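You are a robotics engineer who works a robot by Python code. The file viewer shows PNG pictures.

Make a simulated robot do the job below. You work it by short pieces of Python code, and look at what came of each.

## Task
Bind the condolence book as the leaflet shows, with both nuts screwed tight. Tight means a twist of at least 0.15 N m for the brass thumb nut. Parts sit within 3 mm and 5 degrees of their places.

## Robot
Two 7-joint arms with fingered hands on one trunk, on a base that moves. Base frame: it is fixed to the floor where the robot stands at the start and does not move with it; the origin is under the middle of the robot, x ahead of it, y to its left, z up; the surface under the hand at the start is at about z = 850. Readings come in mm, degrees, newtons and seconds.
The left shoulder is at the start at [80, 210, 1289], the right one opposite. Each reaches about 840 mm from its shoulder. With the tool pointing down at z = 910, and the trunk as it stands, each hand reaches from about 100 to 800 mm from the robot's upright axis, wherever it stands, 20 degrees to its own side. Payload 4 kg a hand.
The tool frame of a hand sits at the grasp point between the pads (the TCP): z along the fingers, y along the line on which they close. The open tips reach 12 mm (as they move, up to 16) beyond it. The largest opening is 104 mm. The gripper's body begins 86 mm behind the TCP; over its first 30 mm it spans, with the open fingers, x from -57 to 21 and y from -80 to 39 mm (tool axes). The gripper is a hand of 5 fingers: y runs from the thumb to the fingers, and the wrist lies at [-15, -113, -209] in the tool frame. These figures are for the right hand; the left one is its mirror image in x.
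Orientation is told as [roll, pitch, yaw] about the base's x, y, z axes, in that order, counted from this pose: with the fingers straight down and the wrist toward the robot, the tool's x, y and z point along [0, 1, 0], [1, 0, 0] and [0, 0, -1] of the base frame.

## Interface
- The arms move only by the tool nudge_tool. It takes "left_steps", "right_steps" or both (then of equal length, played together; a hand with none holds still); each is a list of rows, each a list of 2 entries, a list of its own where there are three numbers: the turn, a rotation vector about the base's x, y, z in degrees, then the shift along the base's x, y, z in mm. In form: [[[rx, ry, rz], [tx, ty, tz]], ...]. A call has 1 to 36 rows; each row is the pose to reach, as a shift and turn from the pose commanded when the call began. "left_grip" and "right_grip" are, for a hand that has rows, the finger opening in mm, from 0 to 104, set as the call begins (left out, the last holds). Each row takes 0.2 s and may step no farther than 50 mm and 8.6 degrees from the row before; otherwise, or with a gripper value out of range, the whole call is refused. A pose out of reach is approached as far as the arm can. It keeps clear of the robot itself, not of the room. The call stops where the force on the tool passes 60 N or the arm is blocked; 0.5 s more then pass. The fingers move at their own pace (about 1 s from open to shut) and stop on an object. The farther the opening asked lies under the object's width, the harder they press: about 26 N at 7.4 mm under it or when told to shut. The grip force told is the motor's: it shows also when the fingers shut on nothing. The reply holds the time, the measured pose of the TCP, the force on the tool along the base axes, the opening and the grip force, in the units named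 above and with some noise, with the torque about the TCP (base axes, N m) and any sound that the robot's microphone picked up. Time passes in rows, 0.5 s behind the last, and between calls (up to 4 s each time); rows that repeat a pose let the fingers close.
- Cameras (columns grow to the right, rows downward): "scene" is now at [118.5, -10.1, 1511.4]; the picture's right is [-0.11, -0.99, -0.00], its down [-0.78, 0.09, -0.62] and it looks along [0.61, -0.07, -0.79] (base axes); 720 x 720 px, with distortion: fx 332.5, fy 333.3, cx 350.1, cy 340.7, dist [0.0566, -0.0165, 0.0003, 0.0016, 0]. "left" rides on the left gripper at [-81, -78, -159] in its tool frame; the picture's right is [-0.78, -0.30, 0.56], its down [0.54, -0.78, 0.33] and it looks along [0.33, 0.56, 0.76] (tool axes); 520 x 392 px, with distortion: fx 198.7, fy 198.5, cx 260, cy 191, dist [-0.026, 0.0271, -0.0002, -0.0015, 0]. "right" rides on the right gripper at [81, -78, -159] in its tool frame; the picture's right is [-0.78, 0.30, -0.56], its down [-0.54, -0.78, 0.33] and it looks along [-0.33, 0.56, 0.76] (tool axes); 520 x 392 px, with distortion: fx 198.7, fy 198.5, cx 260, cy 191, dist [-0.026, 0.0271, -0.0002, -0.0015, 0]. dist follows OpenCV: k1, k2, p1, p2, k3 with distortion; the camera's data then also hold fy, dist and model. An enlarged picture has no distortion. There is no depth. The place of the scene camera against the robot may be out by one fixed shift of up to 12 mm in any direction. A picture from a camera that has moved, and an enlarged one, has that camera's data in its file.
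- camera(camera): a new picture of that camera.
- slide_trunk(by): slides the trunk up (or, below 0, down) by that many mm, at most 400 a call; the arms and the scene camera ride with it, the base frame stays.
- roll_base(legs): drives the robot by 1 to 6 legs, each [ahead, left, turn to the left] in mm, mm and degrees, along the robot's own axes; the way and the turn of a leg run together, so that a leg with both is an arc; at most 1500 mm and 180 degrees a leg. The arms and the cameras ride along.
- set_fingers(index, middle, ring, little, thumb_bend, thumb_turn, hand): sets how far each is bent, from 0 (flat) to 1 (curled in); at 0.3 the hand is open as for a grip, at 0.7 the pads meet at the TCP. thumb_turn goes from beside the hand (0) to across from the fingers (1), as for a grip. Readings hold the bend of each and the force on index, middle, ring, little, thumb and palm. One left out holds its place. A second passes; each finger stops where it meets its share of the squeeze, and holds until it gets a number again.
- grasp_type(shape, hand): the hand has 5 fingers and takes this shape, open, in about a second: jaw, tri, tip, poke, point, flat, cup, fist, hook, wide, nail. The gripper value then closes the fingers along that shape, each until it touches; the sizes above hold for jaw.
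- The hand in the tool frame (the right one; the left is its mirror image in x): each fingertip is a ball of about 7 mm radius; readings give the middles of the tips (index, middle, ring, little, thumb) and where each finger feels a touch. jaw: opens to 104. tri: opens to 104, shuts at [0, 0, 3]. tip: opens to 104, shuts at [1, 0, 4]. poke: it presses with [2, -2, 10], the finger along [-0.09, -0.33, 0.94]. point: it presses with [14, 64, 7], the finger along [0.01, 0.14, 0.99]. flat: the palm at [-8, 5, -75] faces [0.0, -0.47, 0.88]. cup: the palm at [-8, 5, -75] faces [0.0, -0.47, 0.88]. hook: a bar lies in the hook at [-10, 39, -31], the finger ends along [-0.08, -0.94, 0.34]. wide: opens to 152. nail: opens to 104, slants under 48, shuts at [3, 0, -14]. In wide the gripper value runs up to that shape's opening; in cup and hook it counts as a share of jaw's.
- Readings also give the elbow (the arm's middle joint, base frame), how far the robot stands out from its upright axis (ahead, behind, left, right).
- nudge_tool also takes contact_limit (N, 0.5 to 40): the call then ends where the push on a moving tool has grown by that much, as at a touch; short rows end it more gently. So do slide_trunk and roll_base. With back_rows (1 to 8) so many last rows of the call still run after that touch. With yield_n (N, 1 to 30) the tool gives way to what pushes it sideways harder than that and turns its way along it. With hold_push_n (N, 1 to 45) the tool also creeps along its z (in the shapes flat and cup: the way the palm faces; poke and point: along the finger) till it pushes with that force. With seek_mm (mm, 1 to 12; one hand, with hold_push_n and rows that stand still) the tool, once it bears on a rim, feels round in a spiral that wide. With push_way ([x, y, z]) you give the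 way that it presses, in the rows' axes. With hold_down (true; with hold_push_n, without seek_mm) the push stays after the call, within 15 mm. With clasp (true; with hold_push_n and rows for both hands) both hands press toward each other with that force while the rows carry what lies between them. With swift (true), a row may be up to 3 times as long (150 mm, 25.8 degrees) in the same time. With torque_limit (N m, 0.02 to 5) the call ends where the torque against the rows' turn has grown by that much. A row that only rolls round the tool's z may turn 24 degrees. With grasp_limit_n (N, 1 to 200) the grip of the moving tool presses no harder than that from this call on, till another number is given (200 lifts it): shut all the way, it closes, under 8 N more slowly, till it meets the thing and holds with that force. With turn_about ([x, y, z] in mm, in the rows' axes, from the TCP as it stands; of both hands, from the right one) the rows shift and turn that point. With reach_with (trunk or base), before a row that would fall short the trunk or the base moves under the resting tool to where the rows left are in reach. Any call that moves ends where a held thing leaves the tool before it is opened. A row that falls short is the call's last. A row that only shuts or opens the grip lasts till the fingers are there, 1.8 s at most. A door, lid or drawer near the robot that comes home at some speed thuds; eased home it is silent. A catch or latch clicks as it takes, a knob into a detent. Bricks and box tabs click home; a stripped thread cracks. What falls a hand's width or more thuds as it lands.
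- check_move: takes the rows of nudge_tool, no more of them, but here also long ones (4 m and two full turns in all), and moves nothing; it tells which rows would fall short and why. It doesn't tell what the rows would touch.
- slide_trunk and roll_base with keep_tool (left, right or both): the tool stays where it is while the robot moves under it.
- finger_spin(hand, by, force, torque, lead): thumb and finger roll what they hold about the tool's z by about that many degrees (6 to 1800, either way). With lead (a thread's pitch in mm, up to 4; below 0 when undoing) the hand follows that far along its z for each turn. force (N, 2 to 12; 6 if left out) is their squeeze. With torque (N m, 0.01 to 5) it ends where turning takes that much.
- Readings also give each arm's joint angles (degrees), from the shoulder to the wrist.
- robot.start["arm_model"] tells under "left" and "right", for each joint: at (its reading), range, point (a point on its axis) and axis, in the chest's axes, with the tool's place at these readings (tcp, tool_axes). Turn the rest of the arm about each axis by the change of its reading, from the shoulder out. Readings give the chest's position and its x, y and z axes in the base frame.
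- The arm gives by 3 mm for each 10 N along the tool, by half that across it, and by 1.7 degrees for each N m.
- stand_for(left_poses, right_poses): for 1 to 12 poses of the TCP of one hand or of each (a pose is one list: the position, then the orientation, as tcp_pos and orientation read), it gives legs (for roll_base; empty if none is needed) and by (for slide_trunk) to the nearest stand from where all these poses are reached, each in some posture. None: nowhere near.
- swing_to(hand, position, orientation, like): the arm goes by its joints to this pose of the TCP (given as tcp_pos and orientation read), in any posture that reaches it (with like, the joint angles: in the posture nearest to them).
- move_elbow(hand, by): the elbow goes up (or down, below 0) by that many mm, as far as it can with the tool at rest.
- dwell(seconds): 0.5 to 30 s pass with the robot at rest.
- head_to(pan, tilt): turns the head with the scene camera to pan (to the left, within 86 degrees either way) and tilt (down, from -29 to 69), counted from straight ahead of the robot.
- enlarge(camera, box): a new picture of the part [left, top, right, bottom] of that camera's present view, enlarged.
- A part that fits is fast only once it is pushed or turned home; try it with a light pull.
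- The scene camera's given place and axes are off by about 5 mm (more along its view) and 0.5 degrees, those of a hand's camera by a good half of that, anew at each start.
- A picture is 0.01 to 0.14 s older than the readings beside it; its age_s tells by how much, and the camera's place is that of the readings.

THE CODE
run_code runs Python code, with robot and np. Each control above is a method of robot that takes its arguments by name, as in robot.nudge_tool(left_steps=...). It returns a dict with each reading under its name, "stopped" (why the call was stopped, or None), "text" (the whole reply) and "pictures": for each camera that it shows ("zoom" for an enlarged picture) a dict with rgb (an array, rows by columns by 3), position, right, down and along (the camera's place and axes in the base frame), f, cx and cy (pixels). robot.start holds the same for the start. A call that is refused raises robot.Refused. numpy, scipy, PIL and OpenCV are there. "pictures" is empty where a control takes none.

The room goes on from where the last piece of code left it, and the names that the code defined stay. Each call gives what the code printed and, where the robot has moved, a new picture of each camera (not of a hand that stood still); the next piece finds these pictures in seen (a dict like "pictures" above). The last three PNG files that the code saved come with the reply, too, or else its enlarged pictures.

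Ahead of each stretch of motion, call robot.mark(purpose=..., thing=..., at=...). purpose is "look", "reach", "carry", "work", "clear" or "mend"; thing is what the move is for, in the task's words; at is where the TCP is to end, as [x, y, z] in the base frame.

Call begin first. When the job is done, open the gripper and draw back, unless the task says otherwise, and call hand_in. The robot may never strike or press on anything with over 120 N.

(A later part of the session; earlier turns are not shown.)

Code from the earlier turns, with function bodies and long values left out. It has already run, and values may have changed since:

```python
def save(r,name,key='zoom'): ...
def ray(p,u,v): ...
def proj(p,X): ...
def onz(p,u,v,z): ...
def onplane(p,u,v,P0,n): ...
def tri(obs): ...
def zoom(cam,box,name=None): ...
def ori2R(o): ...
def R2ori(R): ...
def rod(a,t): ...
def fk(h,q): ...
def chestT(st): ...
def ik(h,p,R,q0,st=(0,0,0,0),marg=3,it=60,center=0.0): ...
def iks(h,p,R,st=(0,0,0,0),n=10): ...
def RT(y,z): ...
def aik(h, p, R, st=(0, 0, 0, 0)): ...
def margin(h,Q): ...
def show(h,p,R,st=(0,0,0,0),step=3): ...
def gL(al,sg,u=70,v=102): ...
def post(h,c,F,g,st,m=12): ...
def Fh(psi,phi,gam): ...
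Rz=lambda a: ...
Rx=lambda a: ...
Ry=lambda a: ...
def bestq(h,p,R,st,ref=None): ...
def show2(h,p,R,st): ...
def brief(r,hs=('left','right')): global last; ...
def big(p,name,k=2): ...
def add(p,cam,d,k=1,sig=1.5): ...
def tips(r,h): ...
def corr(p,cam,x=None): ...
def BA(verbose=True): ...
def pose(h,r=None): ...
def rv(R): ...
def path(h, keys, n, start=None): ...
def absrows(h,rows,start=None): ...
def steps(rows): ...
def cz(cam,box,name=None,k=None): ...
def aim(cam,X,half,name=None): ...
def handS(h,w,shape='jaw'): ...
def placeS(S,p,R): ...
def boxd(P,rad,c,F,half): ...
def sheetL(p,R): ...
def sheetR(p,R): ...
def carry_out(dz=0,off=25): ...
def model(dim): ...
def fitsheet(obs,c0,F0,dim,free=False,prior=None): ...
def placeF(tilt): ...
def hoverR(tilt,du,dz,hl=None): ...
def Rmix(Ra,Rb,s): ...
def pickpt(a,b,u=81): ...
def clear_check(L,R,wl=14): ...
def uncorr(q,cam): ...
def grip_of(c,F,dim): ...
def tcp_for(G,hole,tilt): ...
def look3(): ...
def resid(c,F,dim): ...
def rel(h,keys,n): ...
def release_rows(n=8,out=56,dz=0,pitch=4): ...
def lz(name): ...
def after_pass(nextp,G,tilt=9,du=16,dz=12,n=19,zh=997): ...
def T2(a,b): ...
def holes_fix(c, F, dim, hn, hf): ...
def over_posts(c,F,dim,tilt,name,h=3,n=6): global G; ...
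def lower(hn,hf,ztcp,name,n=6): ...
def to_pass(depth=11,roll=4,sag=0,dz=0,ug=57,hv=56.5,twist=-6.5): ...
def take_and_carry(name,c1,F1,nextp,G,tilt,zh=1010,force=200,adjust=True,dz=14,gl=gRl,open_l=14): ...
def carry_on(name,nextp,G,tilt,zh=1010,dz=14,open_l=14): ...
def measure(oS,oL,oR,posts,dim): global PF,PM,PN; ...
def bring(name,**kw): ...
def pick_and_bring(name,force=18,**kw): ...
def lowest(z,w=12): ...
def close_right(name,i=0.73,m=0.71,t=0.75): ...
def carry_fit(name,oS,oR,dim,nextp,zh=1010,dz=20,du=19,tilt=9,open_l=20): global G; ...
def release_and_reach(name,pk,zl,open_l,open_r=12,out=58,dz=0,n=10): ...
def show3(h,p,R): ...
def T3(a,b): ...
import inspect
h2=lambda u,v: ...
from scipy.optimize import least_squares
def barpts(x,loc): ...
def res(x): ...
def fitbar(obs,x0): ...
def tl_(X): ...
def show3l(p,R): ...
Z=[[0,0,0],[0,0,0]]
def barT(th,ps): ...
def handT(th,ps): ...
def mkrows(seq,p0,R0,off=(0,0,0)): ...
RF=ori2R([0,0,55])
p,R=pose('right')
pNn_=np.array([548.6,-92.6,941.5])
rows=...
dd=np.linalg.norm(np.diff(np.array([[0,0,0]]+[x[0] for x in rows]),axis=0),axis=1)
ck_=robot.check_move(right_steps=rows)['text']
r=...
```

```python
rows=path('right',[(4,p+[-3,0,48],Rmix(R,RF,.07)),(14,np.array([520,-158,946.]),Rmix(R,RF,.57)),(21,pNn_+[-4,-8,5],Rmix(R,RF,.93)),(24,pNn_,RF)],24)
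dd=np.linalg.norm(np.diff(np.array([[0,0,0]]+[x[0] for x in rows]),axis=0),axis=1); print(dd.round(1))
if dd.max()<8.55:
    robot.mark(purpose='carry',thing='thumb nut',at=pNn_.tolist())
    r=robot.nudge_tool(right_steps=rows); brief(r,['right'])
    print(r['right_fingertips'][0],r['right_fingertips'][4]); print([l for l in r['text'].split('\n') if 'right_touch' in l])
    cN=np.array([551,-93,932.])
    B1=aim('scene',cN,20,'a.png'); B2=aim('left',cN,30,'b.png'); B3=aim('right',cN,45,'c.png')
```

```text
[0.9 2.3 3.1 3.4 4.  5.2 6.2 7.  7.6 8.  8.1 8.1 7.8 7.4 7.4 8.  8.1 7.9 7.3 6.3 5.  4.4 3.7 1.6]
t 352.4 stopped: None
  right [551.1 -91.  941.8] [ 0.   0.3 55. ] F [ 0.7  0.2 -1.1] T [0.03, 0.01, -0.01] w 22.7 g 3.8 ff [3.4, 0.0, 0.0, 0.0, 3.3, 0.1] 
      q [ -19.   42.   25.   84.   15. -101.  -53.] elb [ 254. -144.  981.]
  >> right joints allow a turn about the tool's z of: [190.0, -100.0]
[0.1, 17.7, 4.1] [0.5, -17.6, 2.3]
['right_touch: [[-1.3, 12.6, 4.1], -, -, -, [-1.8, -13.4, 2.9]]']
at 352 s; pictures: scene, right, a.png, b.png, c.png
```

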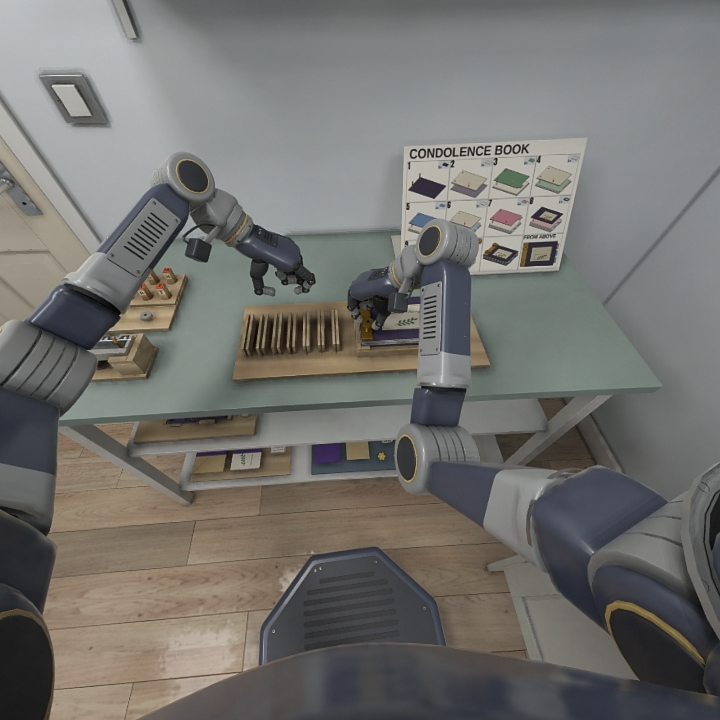

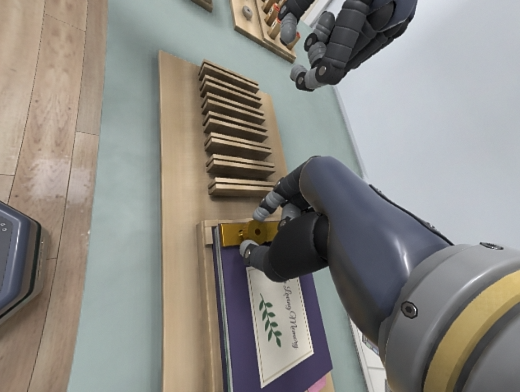

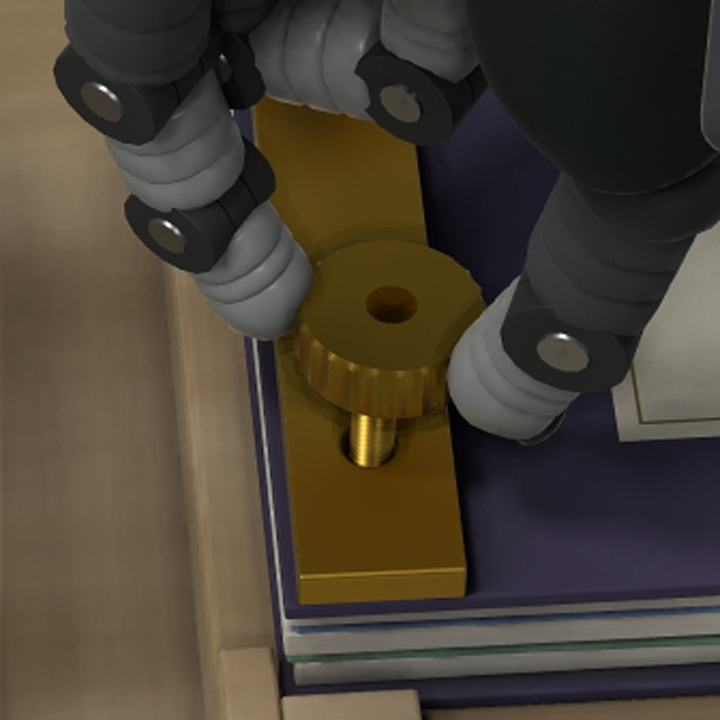

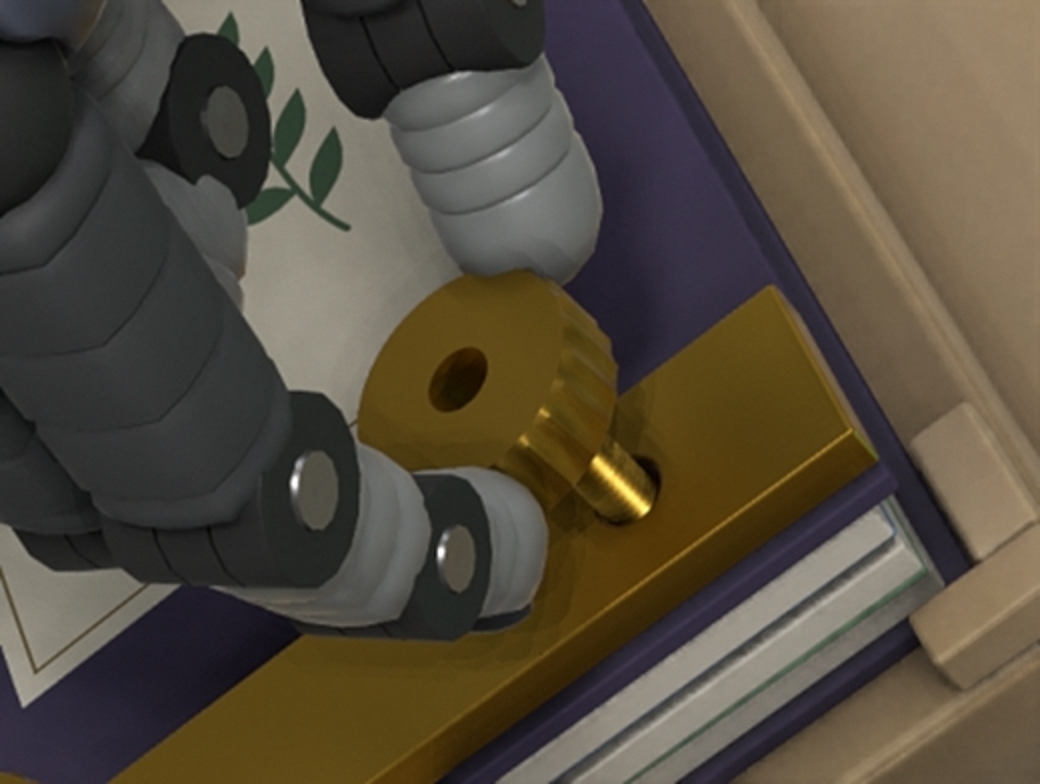

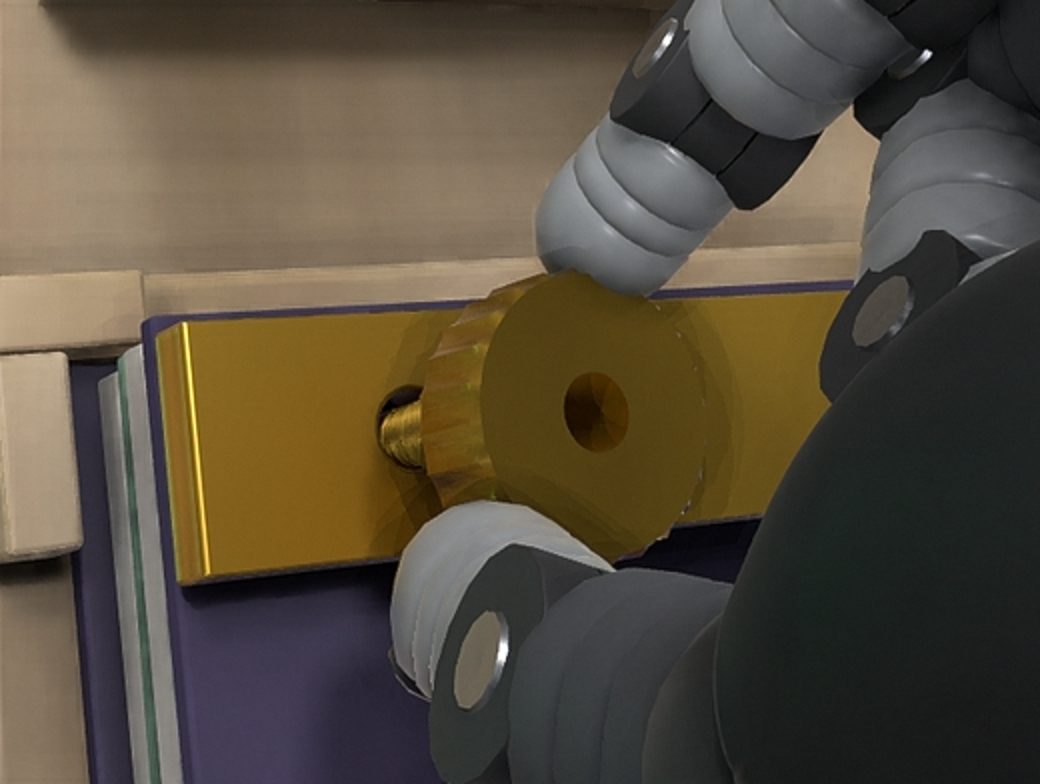

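```python
a,e=T2((391,305),(458,380)); b,e2=tri([(B1,391,305),(B3,*h2(597,412))]); print('nut top',a,e,b,e2)
pb,e=T2((372,448),(631,501)); pb2,e2=tri([(B1,372,448),(B3,*h2(411,432))]); print('post base',pb,e,pb2,e2)
obs=[(B1,1,(391,305),[(390,240),(385,369),(330,257),(460,260),(330,352),(440,356)]),(B2,2,(458,380),[(360,415),(400,326),(455,284),(562,330),(541,408),(505,455)]),(B3,2,(597,412),[(482,410),(497,330),(530,287),(707,430),(690,345),(675,527),(505,495)])]
def res(x):
    n=np.array([x[0],x[1],1.]); n/=np.linalg.norm(n); o=[]
    for i,(P,k,c,pts) in enumerate(obs):
        f=(lambda q:h2(*q)) if k==2 else (lambda q:q)
        C_=onz(P,*f(c),a[2])
        for q in pts: o.append(np.linalg.norm(onplane(P,*f(q),C_,n)-C_)-x[2+i])
    return o
s=least_squares(res,[0,0,12,12,12]); print('tilt deg',np.degrees(s.x[:2]).round(1),s.x[2:].round(2),np.round(s.fun,2))
nn=np.r_[s.x[:2],1]; print('bottom centre',a-12*nn,b-12*nn)
```

```text
nut top [554.8 -95.3 938.5] [0.1, 0.1] [553.8 -95.5 939.1] [0.6, 0.6]
post base [550.8 -93.  914. ] [0.4, 0.4] [548.1 -92.9 917.5] [0.4, 0.4]
tilt deg [1.8 1.2] [11.6 11.3 11.8] [ 0.1 -0.2  0.1  0.6 -0.1 -0.6 -0.1 -0.2 -0.2  0.2  0.   0.3 -0.3 -0.3  0.1 -0.2  0.5  0.   0.2]
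bottom centre [554.5 -95.5 926.5] [553.4 -95.7 927.1]
at 352 s; pictures: none, as the robot has not moved
```

```python
robot.mark(purpose='carry',thing='thumb nut',at=[547.8,-88.8,935.5])
r=robot.nudge_tool(right_steps=[[[0,0,0],[-1.2,0.8,1.8]],[[0,0,0],[-3.3,2.2,1.8]]]); brief(r,['right'])
B1=aim('scene',cN,20,'a.png'); B2=aim('left',cN,30,'b.png')
print('post axis',proj(B1,[[551,-93,z] for z in (914.5,940)]).round(),(proj(B2,[[551,-93,z] for z in (914.5,940)])*2).round())
```

```text
t 353.2 stopped: None
  right [547.8 -90.  942.7] [ 0.1  0.3 54.8] F [ 0.4 -0.5 -0.7] T [0.0, -0.01, 0.02] w 23.0 g 3.9 ff [3.3, 0.0, 0.0, 0.1, 3.1, 0.0] 
      q [ -19.   41.   25.   85.   15. -102.  -52.] elb [ 254. -144.  979.]
  >> right joints allow a turn about the tool's z of: [190.0, -100.0]
post axis [[371. 448.]
 [378. 322.]] [[623. 498.]
 [489. 359.]]
at 353 s; pictures: scene, right, a.png, b.png
```

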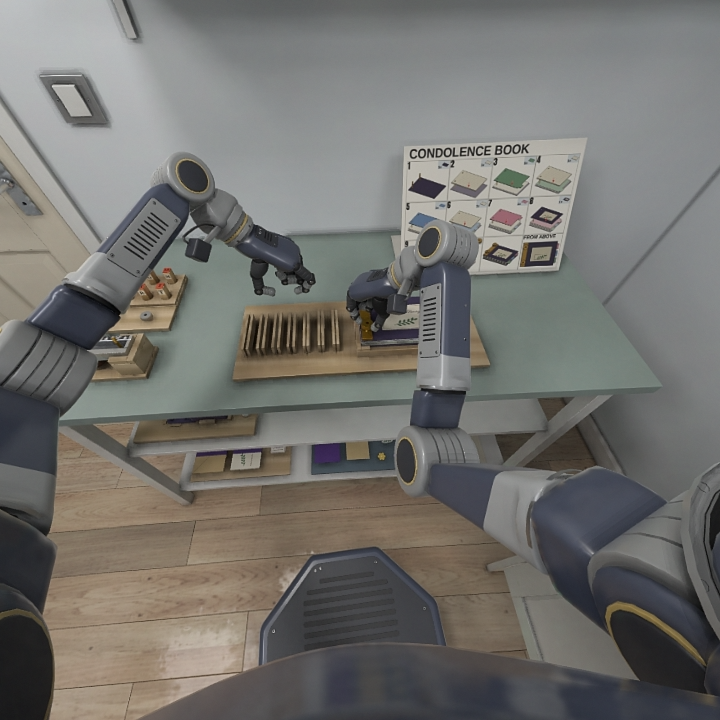

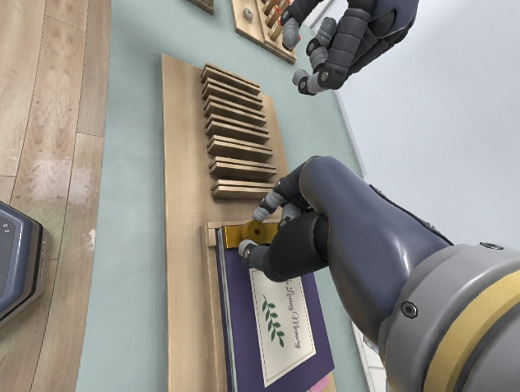

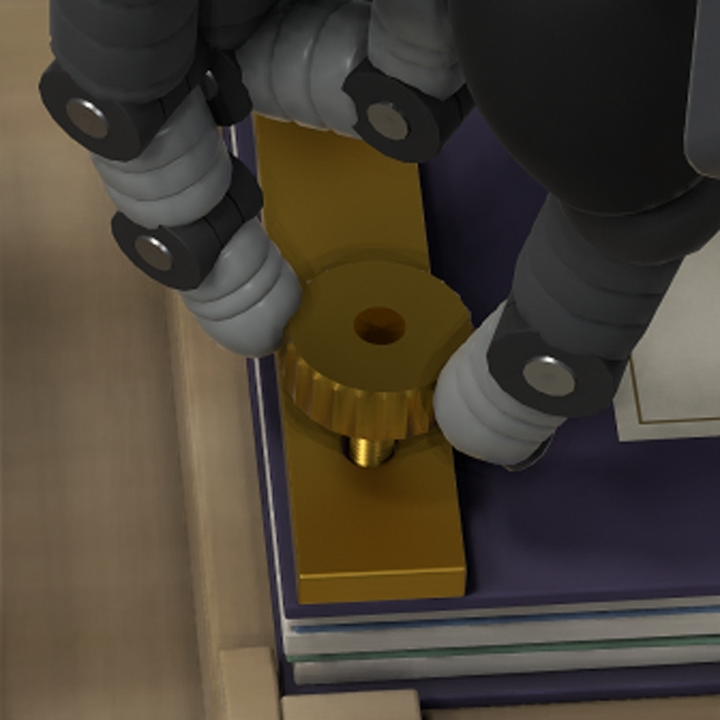

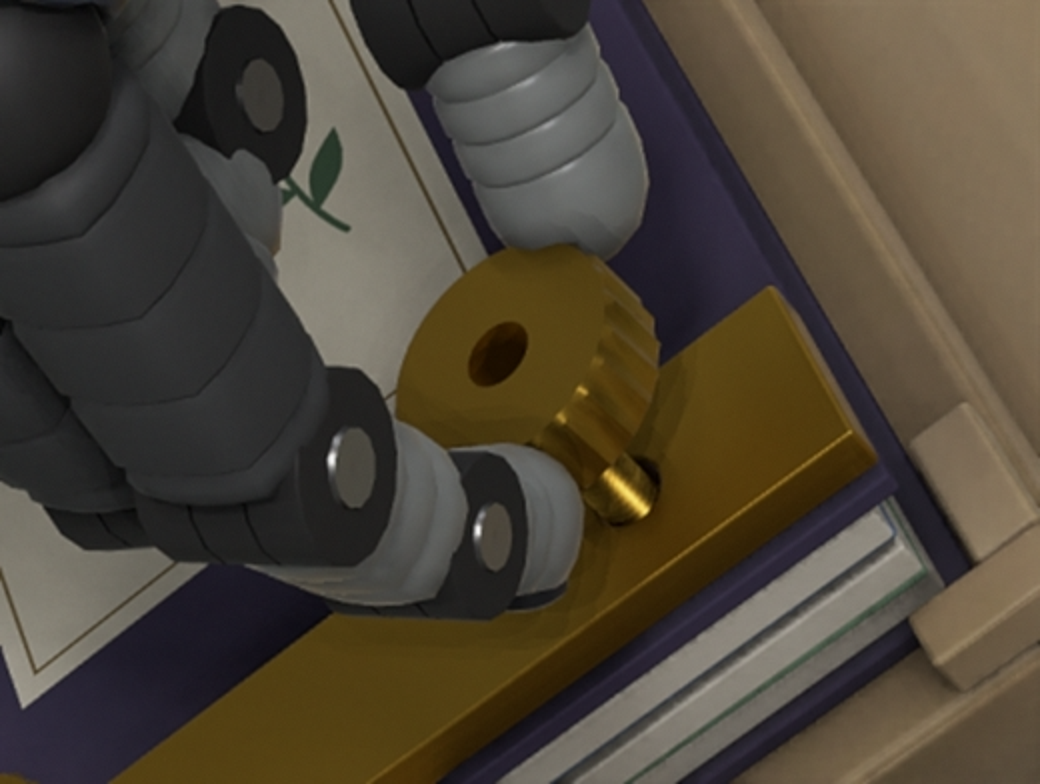

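```python
print(T2((380,325),(498,353)))
rows=[[[0,0,0],[0.4,0.1,-z]] for z in (2,4,6,8,10,11.5)]
r=robot.nudge_tool(right_steps=rows,contact_limit=2); brief(r,['right'])
print(r['right_fingertips'][0],r['right_fingertips'][4]); print([l for l in r['text'].split('\n') if 'right_touch' in l])
B1=aim('scene',cN,20,'a.png'); B2=aim('left',cN,30,'b.png'); B3=aim('right',cN,45,'c.png')
```

```text
(array([550.1, -93. , 940.1]), [0.2, 0.2])
t 355.0 stopped: stopped in row 6 (right hand): the force on the tool changed by as much as was asked; the commanded pose now lies on the row's line, as far along as the tool got
  right [547.4 -88.5 935. ] [ 0.1  0.3 54.8] F [-0.9 -1.1 -0.8] T [0.02, 0.01, -0.02] w 23.7 g 4.9 ff [3.3, 0.0, 0.0, 0.0, 3.8, 0.0] 
      q [ -19.   40.   25.   84.   15. -100.  -52.] elb [ 247. -140.  976.]
  >> right joints allow a turn about the tool's z of: [190.0, -100.0]
  >> stopped in row 6 (right hand): the force on the tool changed by as much as was asked; the commanded pose now lies on the row's line, as far along as the tool got
[-0.8, 15.6, 3.6] [0.4, -19.1, 2.7]
['right_touch: [[-0.1, 10.5, 3.3], -, -, -, [-0.5, -12.5, 2.4]]']
at 355 s; pictures: scene, right, a.png, b.png, c.png
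```

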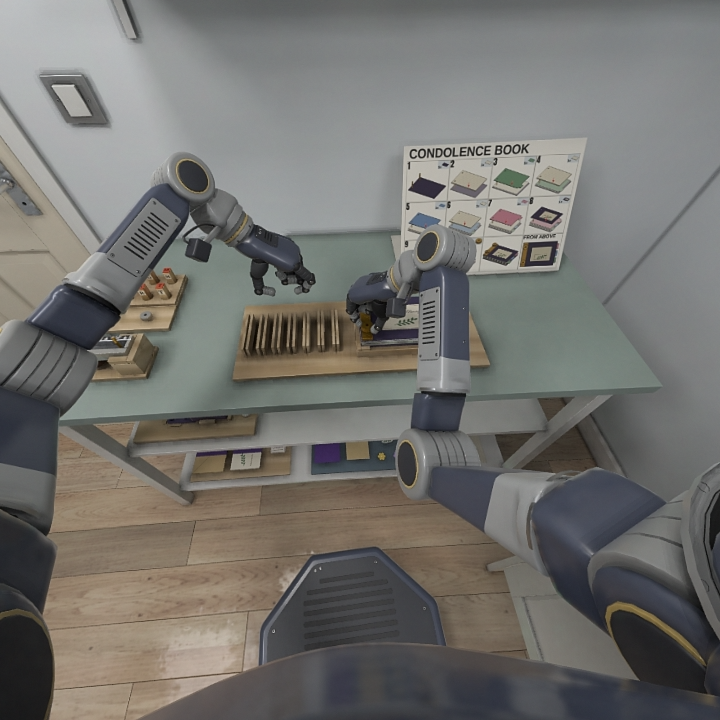

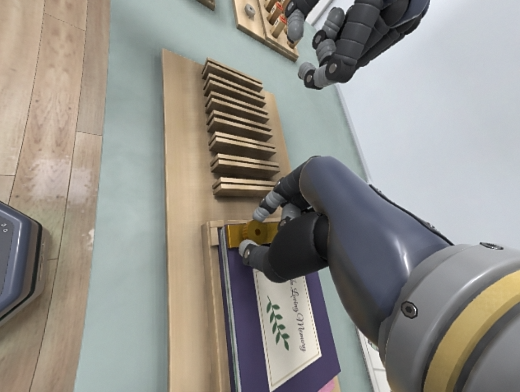

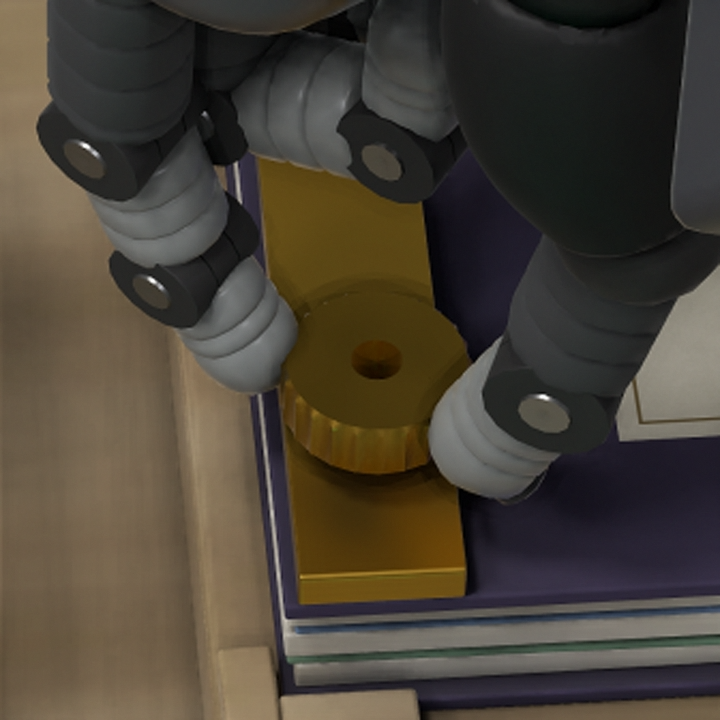

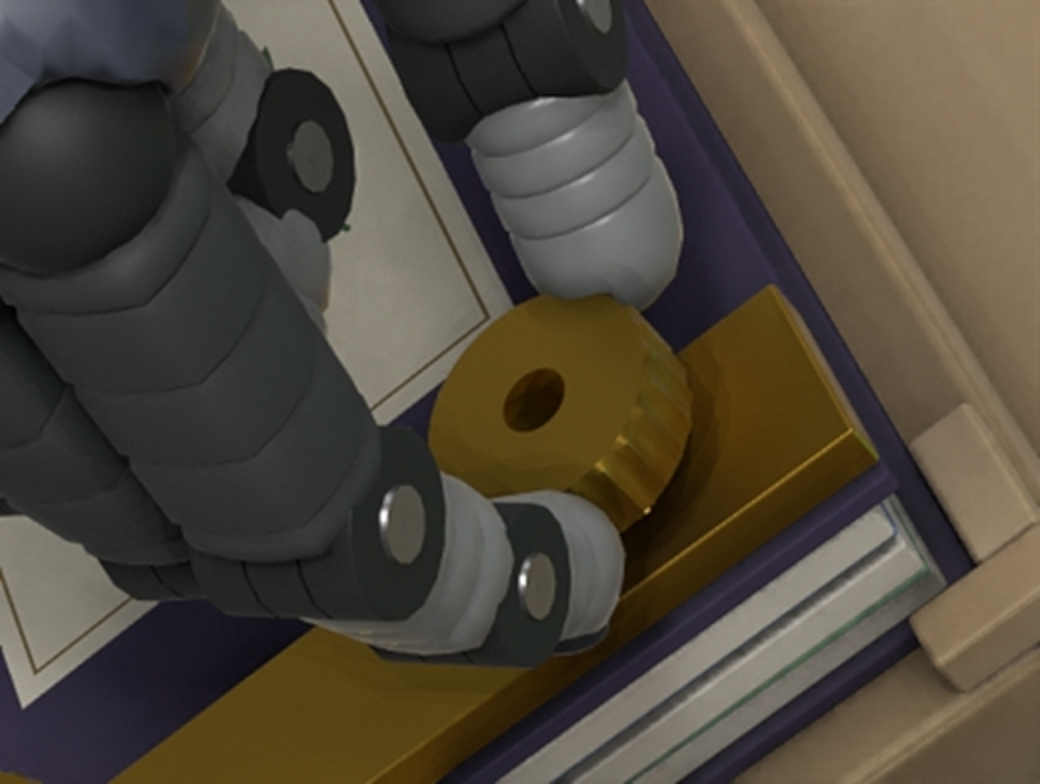

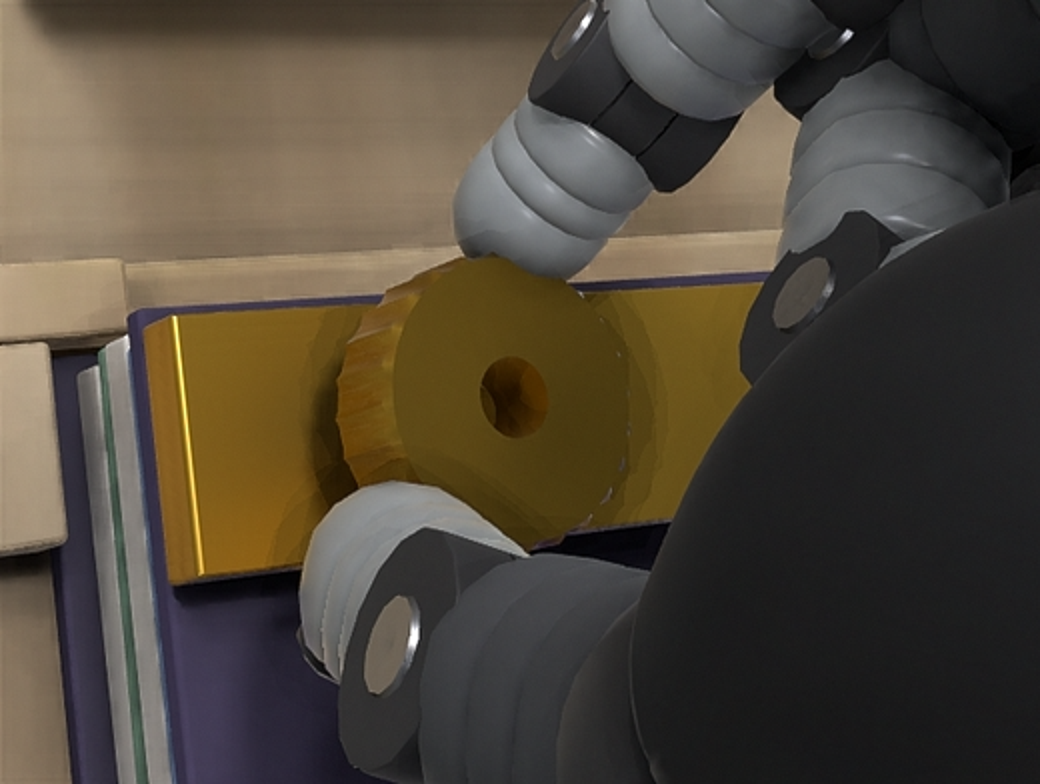

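```python
b0,e=T2((377,360),(534,400)); print('nut top',b0,e)
robot.mark(purpose='work',thing='thumb nut',at=[547.4,-88.5,930])
r=robot.finger_spin(hand='right',by=1200,lead=1.5); brief(r,['right'])
print(r['right_fingertips'][0],r['right_fingertips'][4]); print([l for l in r['text'].split('\n') if 'right_touch' in l])
B1=aim('scene',cN,20,'a.png'); B2=aim('left',cN,30,'b.png'); B3=aim('right',cN,45,'c.png')
```

```text
nut top [550.6 -93.2 932.5] [0.1, 0.1]
t 414.3 stopped: None
  right [547.3 -90.8 930.6] [ 0.1  0.2 54.8] F [ 0.3  0.1 -0.1] T [-0.01, -0.02, -0.02] w 31.6 g 0.0 ff [0.0, 0.0, 0.0, 0.0, 0.0, 0.1] 
      q [ -19.   40.   25.   84.   15. -100.  -53.] elb [ 247. -144.  978.]
  >> fingers rolled: 1199.0
  >> strokes: 30
[7.5, 20.5, 4.1] [-5.6, -20.3, 2.4]
[]
at 414 s; pictures: scene, right, a.png, b.png, c.png
```

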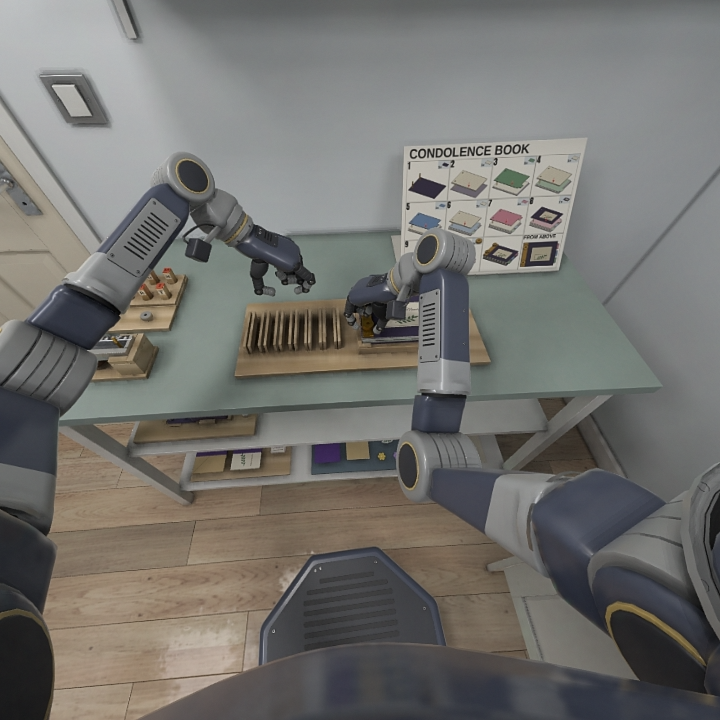

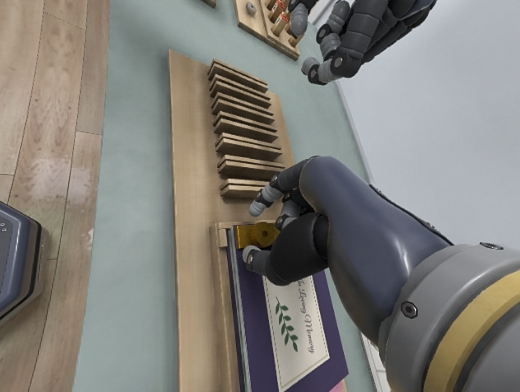

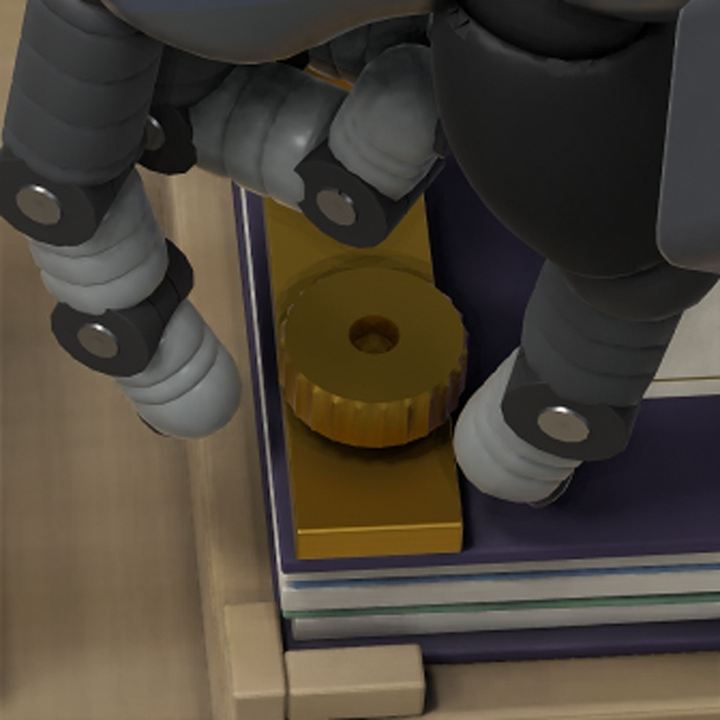

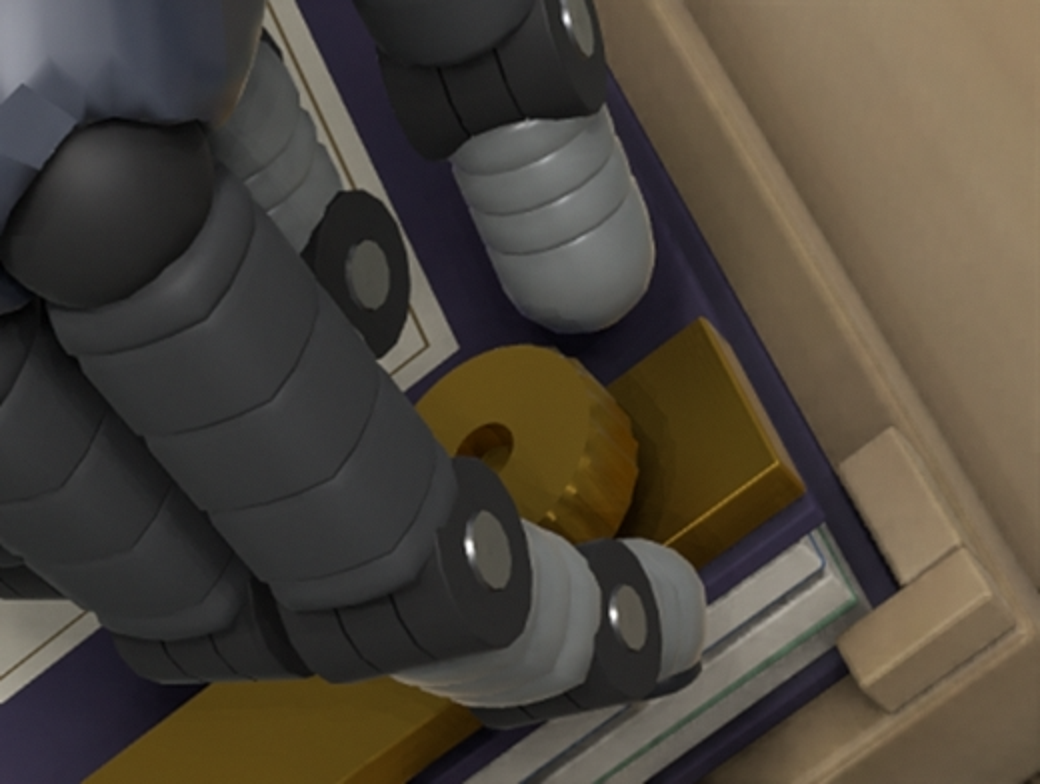

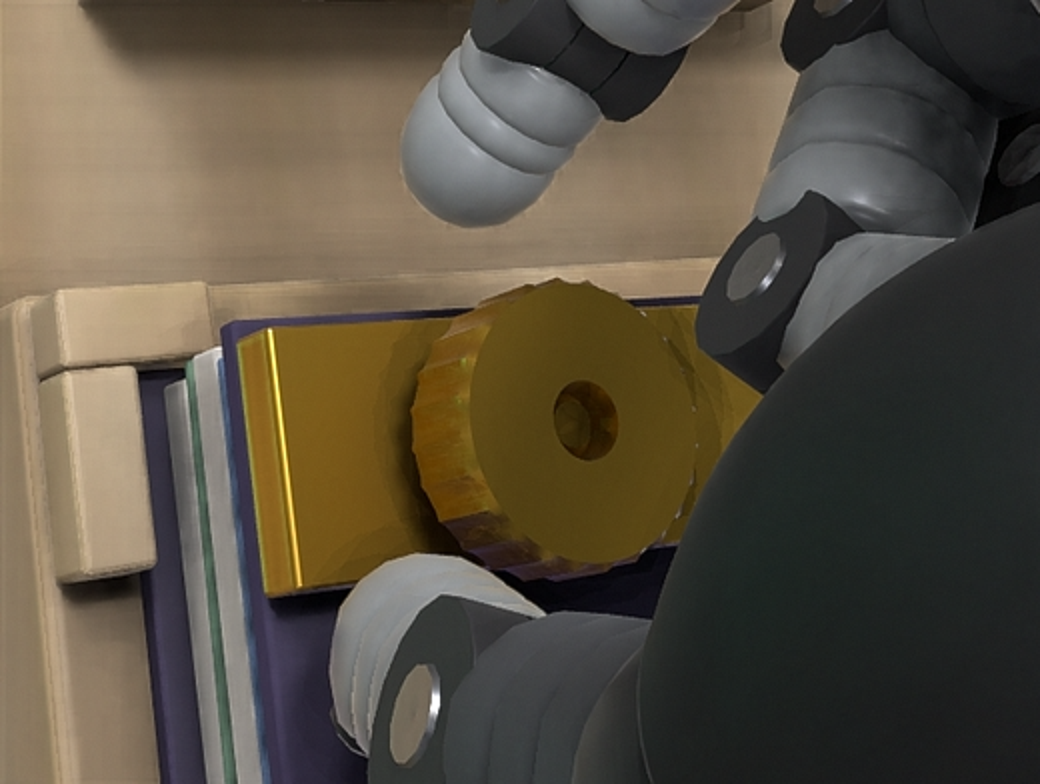

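```python
b1,e=T2((374,335),(484,446)); print('near nut top',b1,e, tri([(B1,374,335),(B3,*h2(586,420))]))
p,R=pose('right')
for z in (927,928.5,930): print(z,tl_(onz(B3,*h2(586,420),z)),np.linalg.norm(onz(B3,*h2(566,282),z)-onz(B3,*h2(603,563),z)).round(1))
print('bar near-left top',T2((298,531),(779,462)),'near-right',T2((461,520),(703,318)))
B2=aim('left',np.array([595,-97,922.]),45,'b.png'); B1=aim('scene',np.array([560,-100,880.]),150,'a.png')
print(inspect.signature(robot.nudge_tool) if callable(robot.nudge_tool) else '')
for yaw in (85,70,55,20): show3('right',[558.5,-94,929.],ori2R([0,0,yaw]))
```

```text
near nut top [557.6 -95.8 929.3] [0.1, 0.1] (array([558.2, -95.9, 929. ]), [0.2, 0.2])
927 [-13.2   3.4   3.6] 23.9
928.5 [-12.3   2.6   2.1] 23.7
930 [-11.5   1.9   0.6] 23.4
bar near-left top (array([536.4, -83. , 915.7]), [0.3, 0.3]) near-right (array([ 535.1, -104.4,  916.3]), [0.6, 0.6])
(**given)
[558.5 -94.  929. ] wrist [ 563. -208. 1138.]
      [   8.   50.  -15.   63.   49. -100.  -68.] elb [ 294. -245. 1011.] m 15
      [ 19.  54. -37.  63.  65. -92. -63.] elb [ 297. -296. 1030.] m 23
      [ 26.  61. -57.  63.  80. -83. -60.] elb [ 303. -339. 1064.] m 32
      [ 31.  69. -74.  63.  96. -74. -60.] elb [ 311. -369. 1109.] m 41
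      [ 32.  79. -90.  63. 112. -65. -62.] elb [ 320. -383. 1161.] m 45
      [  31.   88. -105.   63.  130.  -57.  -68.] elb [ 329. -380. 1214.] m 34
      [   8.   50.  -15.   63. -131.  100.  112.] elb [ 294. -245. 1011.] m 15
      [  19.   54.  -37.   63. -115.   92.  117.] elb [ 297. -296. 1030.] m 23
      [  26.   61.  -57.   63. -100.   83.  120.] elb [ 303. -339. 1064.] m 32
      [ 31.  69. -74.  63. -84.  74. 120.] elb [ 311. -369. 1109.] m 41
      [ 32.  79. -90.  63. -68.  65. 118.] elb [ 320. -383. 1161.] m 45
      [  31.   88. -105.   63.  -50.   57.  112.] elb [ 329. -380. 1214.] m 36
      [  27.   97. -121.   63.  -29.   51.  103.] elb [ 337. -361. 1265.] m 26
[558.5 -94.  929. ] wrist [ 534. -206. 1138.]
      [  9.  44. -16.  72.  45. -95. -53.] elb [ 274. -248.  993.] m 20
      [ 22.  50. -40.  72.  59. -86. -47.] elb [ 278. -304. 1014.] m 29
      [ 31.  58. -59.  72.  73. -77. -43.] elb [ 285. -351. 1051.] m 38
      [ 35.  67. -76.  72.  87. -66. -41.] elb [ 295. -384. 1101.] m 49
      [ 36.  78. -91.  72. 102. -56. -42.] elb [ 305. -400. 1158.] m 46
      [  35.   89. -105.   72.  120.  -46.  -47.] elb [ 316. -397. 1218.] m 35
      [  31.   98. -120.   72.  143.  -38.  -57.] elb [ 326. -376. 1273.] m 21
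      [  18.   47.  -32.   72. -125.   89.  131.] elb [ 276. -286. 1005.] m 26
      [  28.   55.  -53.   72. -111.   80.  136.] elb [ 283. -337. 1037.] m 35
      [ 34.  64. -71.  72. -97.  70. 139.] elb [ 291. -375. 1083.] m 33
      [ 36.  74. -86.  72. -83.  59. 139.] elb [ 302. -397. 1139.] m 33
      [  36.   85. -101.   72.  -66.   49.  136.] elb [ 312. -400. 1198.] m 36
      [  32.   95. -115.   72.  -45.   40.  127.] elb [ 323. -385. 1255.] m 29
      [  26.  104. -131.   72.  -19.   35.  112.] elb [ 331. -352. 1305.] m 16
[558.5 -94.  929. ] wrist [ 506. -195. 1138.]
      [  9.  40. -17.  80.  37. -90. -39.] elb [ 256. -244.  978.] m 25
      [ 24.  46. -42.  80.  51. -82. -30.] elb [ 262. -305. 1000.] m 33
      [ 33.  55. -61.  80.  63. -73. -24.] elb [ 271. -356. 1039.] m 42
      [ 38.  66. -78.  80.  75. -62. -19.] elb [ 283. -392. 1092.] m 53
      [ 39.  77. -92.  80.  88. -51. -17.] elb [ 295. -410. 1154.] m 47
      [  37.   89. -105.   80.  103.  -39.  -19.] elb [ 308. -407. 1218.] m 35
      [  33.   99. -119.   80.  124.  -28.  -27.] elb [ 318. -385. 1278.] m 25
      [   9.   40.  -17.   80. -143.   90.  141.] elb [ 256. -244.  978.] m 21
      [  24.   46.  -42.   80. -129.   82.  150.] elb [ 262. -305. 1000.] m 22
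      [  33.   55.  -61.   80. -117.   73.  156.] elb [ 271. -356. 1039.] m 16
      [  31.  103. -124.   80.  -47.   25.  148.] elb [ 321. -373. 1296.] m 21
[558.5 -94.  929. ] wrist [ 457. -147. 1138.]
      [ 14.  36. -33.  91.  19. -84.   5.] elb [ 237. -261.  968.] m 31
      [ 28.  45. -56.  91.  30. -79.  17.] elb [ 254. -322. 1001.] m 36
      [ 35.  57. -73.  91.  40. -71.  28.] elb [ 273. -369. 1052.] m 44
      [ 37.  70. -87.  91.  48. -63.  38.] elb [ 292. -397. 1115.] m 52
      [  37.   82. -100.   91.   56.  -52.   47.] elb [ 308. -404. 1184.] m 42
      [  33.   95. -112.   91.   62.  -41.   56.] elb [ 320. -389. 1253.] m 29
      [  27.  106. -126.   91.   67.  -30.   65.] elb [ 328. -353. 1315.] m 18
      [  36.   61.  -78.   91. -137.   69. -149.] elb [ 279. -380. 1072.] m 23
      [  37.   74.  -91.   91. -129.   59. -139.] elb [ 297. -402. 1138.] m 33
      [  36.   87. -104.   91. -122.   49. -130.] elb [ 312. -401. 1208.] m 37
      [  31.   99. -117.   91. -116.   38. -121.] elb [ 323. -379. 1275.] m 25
at 414 s; pictures: b.png, a.png
```

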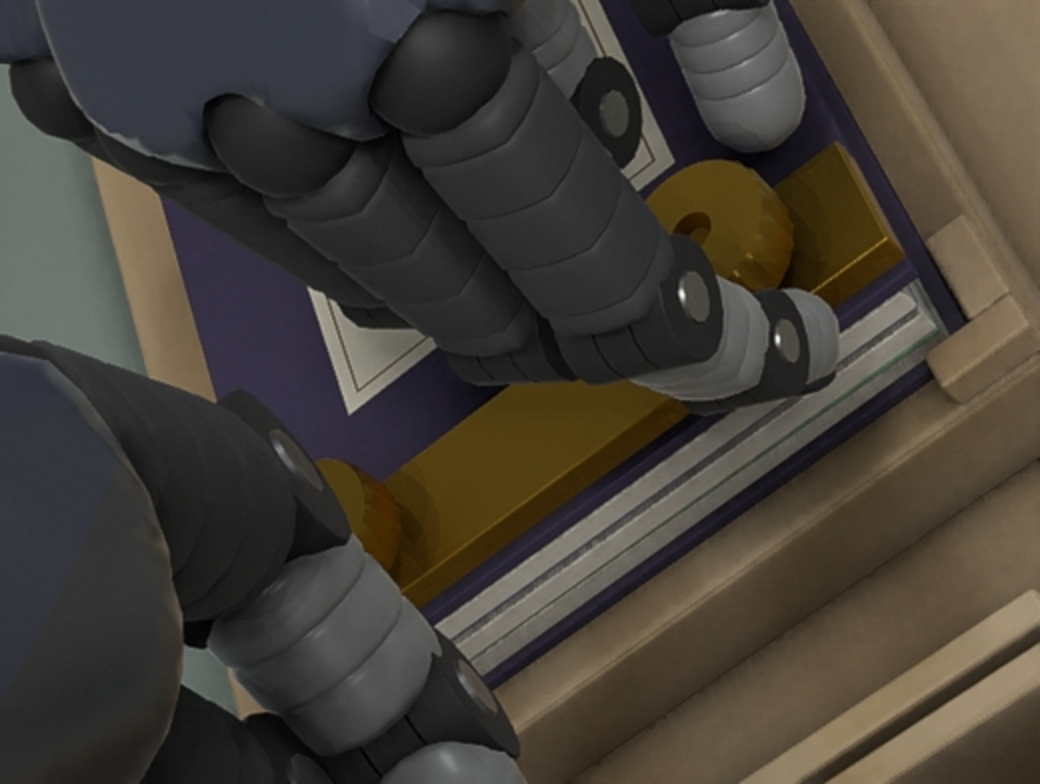

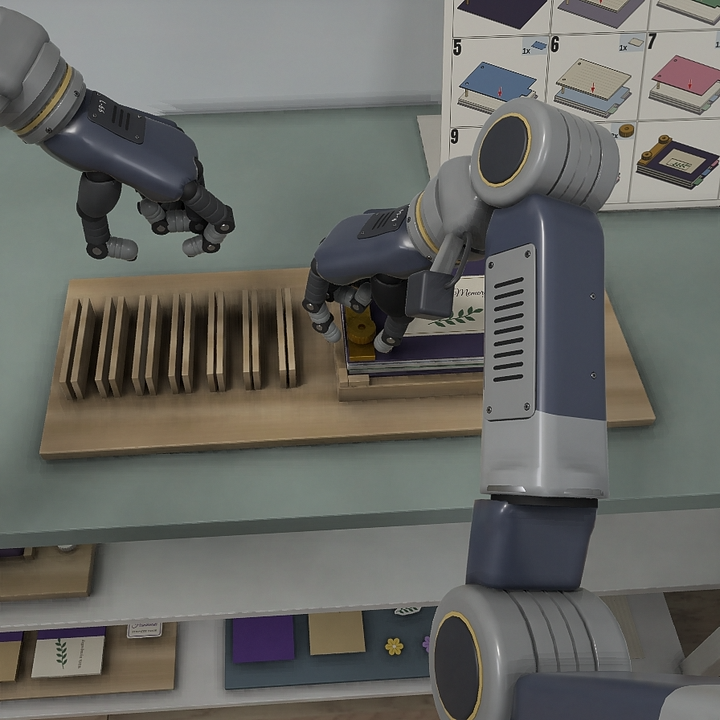

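```python
p,R=pose('right'); pl_,Rl_=pose('left')
nN=p+R@np.array([-12.4,2.7,2.0]); print('near nut in reading frame',nN)
R80=ori2R([0,0,80]); pU=np.r_[nN[:2],947.]
rowsR=path('right',[(2,p+[0,0,14],R),(7,pU,R80)],7)
pV=np.array([540.,200,1020])
rowsL=path('left',[(7,pV,Rl_)],7)
ck_=robot.check_move(left_steps=rowsL,right_steps=rowsR)['text']; print(ck_)
if 'every row is in reach' in ck_:
    robot.mark(purpose='reach',thing='thumb nut',at=np.r_[nN[:2],929.].round(1).tolist())
    r=robot.nudge_tool(left_steps=rowsL,right_steps=rowsR); brief(r)
    r=robot.grasp_type(shape='tri',hand='right'); brief(r,['right']); print(r['right_fingertips'])
    B1=aim('scene',np.array([590,-97,925.]),35,'a.png'); B2=aim('left',np.array([595,-97,922.]),35,'b.png'); B3=aim('right',nN,55,'c.png')
```

```text
near nut in reading frame [559.  -95.7 928.6]
every row is in reach
left fingertips at the last pose, as now bent (base frame): [[537.0, 174.0, 1034.0], [550.0, 202.0, 1068.0], [566.0, 204.0, 1075.0], [577.0, 204.0, 1082.0], [540.0, 223.0, 1035.0]]
right fingertips at the last pose, as now bent (base frame): [[556.0, -74.0, 942.0], [566.0, -99.0, 994.0], [582.0, -106.0, 1002.0], [594.0, -109.0, 1009.0], [561.0, -117.0, 944.0]]
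t 416.8 stopped: None
  left [ 540.8  197.5 1020. ] [ -0.1   0.  -92.9] F [-0.4 -0.4 -0.9] T [-0.01, 0.01, 0.02] w 34.3 g 0.1 ff [0.1, 0.0, 0.0, 0.0, 0.1, 0.0] 
      q [ 38.  74. -58.  64.  96. -98. -69.] elb [ 291.  399. 1122.]
  right [558.8 -95.3 946.5] [ 0.  -0.2 80. ] F [-0.6 -0.4 -0.9] T [-0.01, 0.01, 0.0] w 31.1 g 0.0 ff [0.1, 0.0, 0.0, 0.0, 0.1, 0.0] 
      q [ -12.   50.   21.   68.   23. -110.  -74.] elb [ 293. -159. 1012.]
  >> left joints allow a turn about the tool's z of: [80.0, -240.0]
  >> right joints allow a turn about the tool's z of: [210.0, -70.0]
t 417.7 stopped: None
  right [558.8 -95.2 946.5] [ 0.  -0.2 80. ] F [-0.4 -0.1  0.4] T [0.0, 0.02, 0.02] w 93.0 g 0.1 ff [0.1, 0.0, 0.0, 0.0, 0.1, 0.0] 
      q [ -12.   50.   21.   68.   23. -110.  -74.] elb [ 293. -159. 1012.]
[[8.4, 55.4, 4.4], [-9.1, 50.1, 4.6], [-24.8, -6.8, -54.7], [-36.3, -7.9, -62.6], [1.1, -56.7, 2.2]]
at 419 s; pictures: scene, right, left, a.png, b.png, c.png
```

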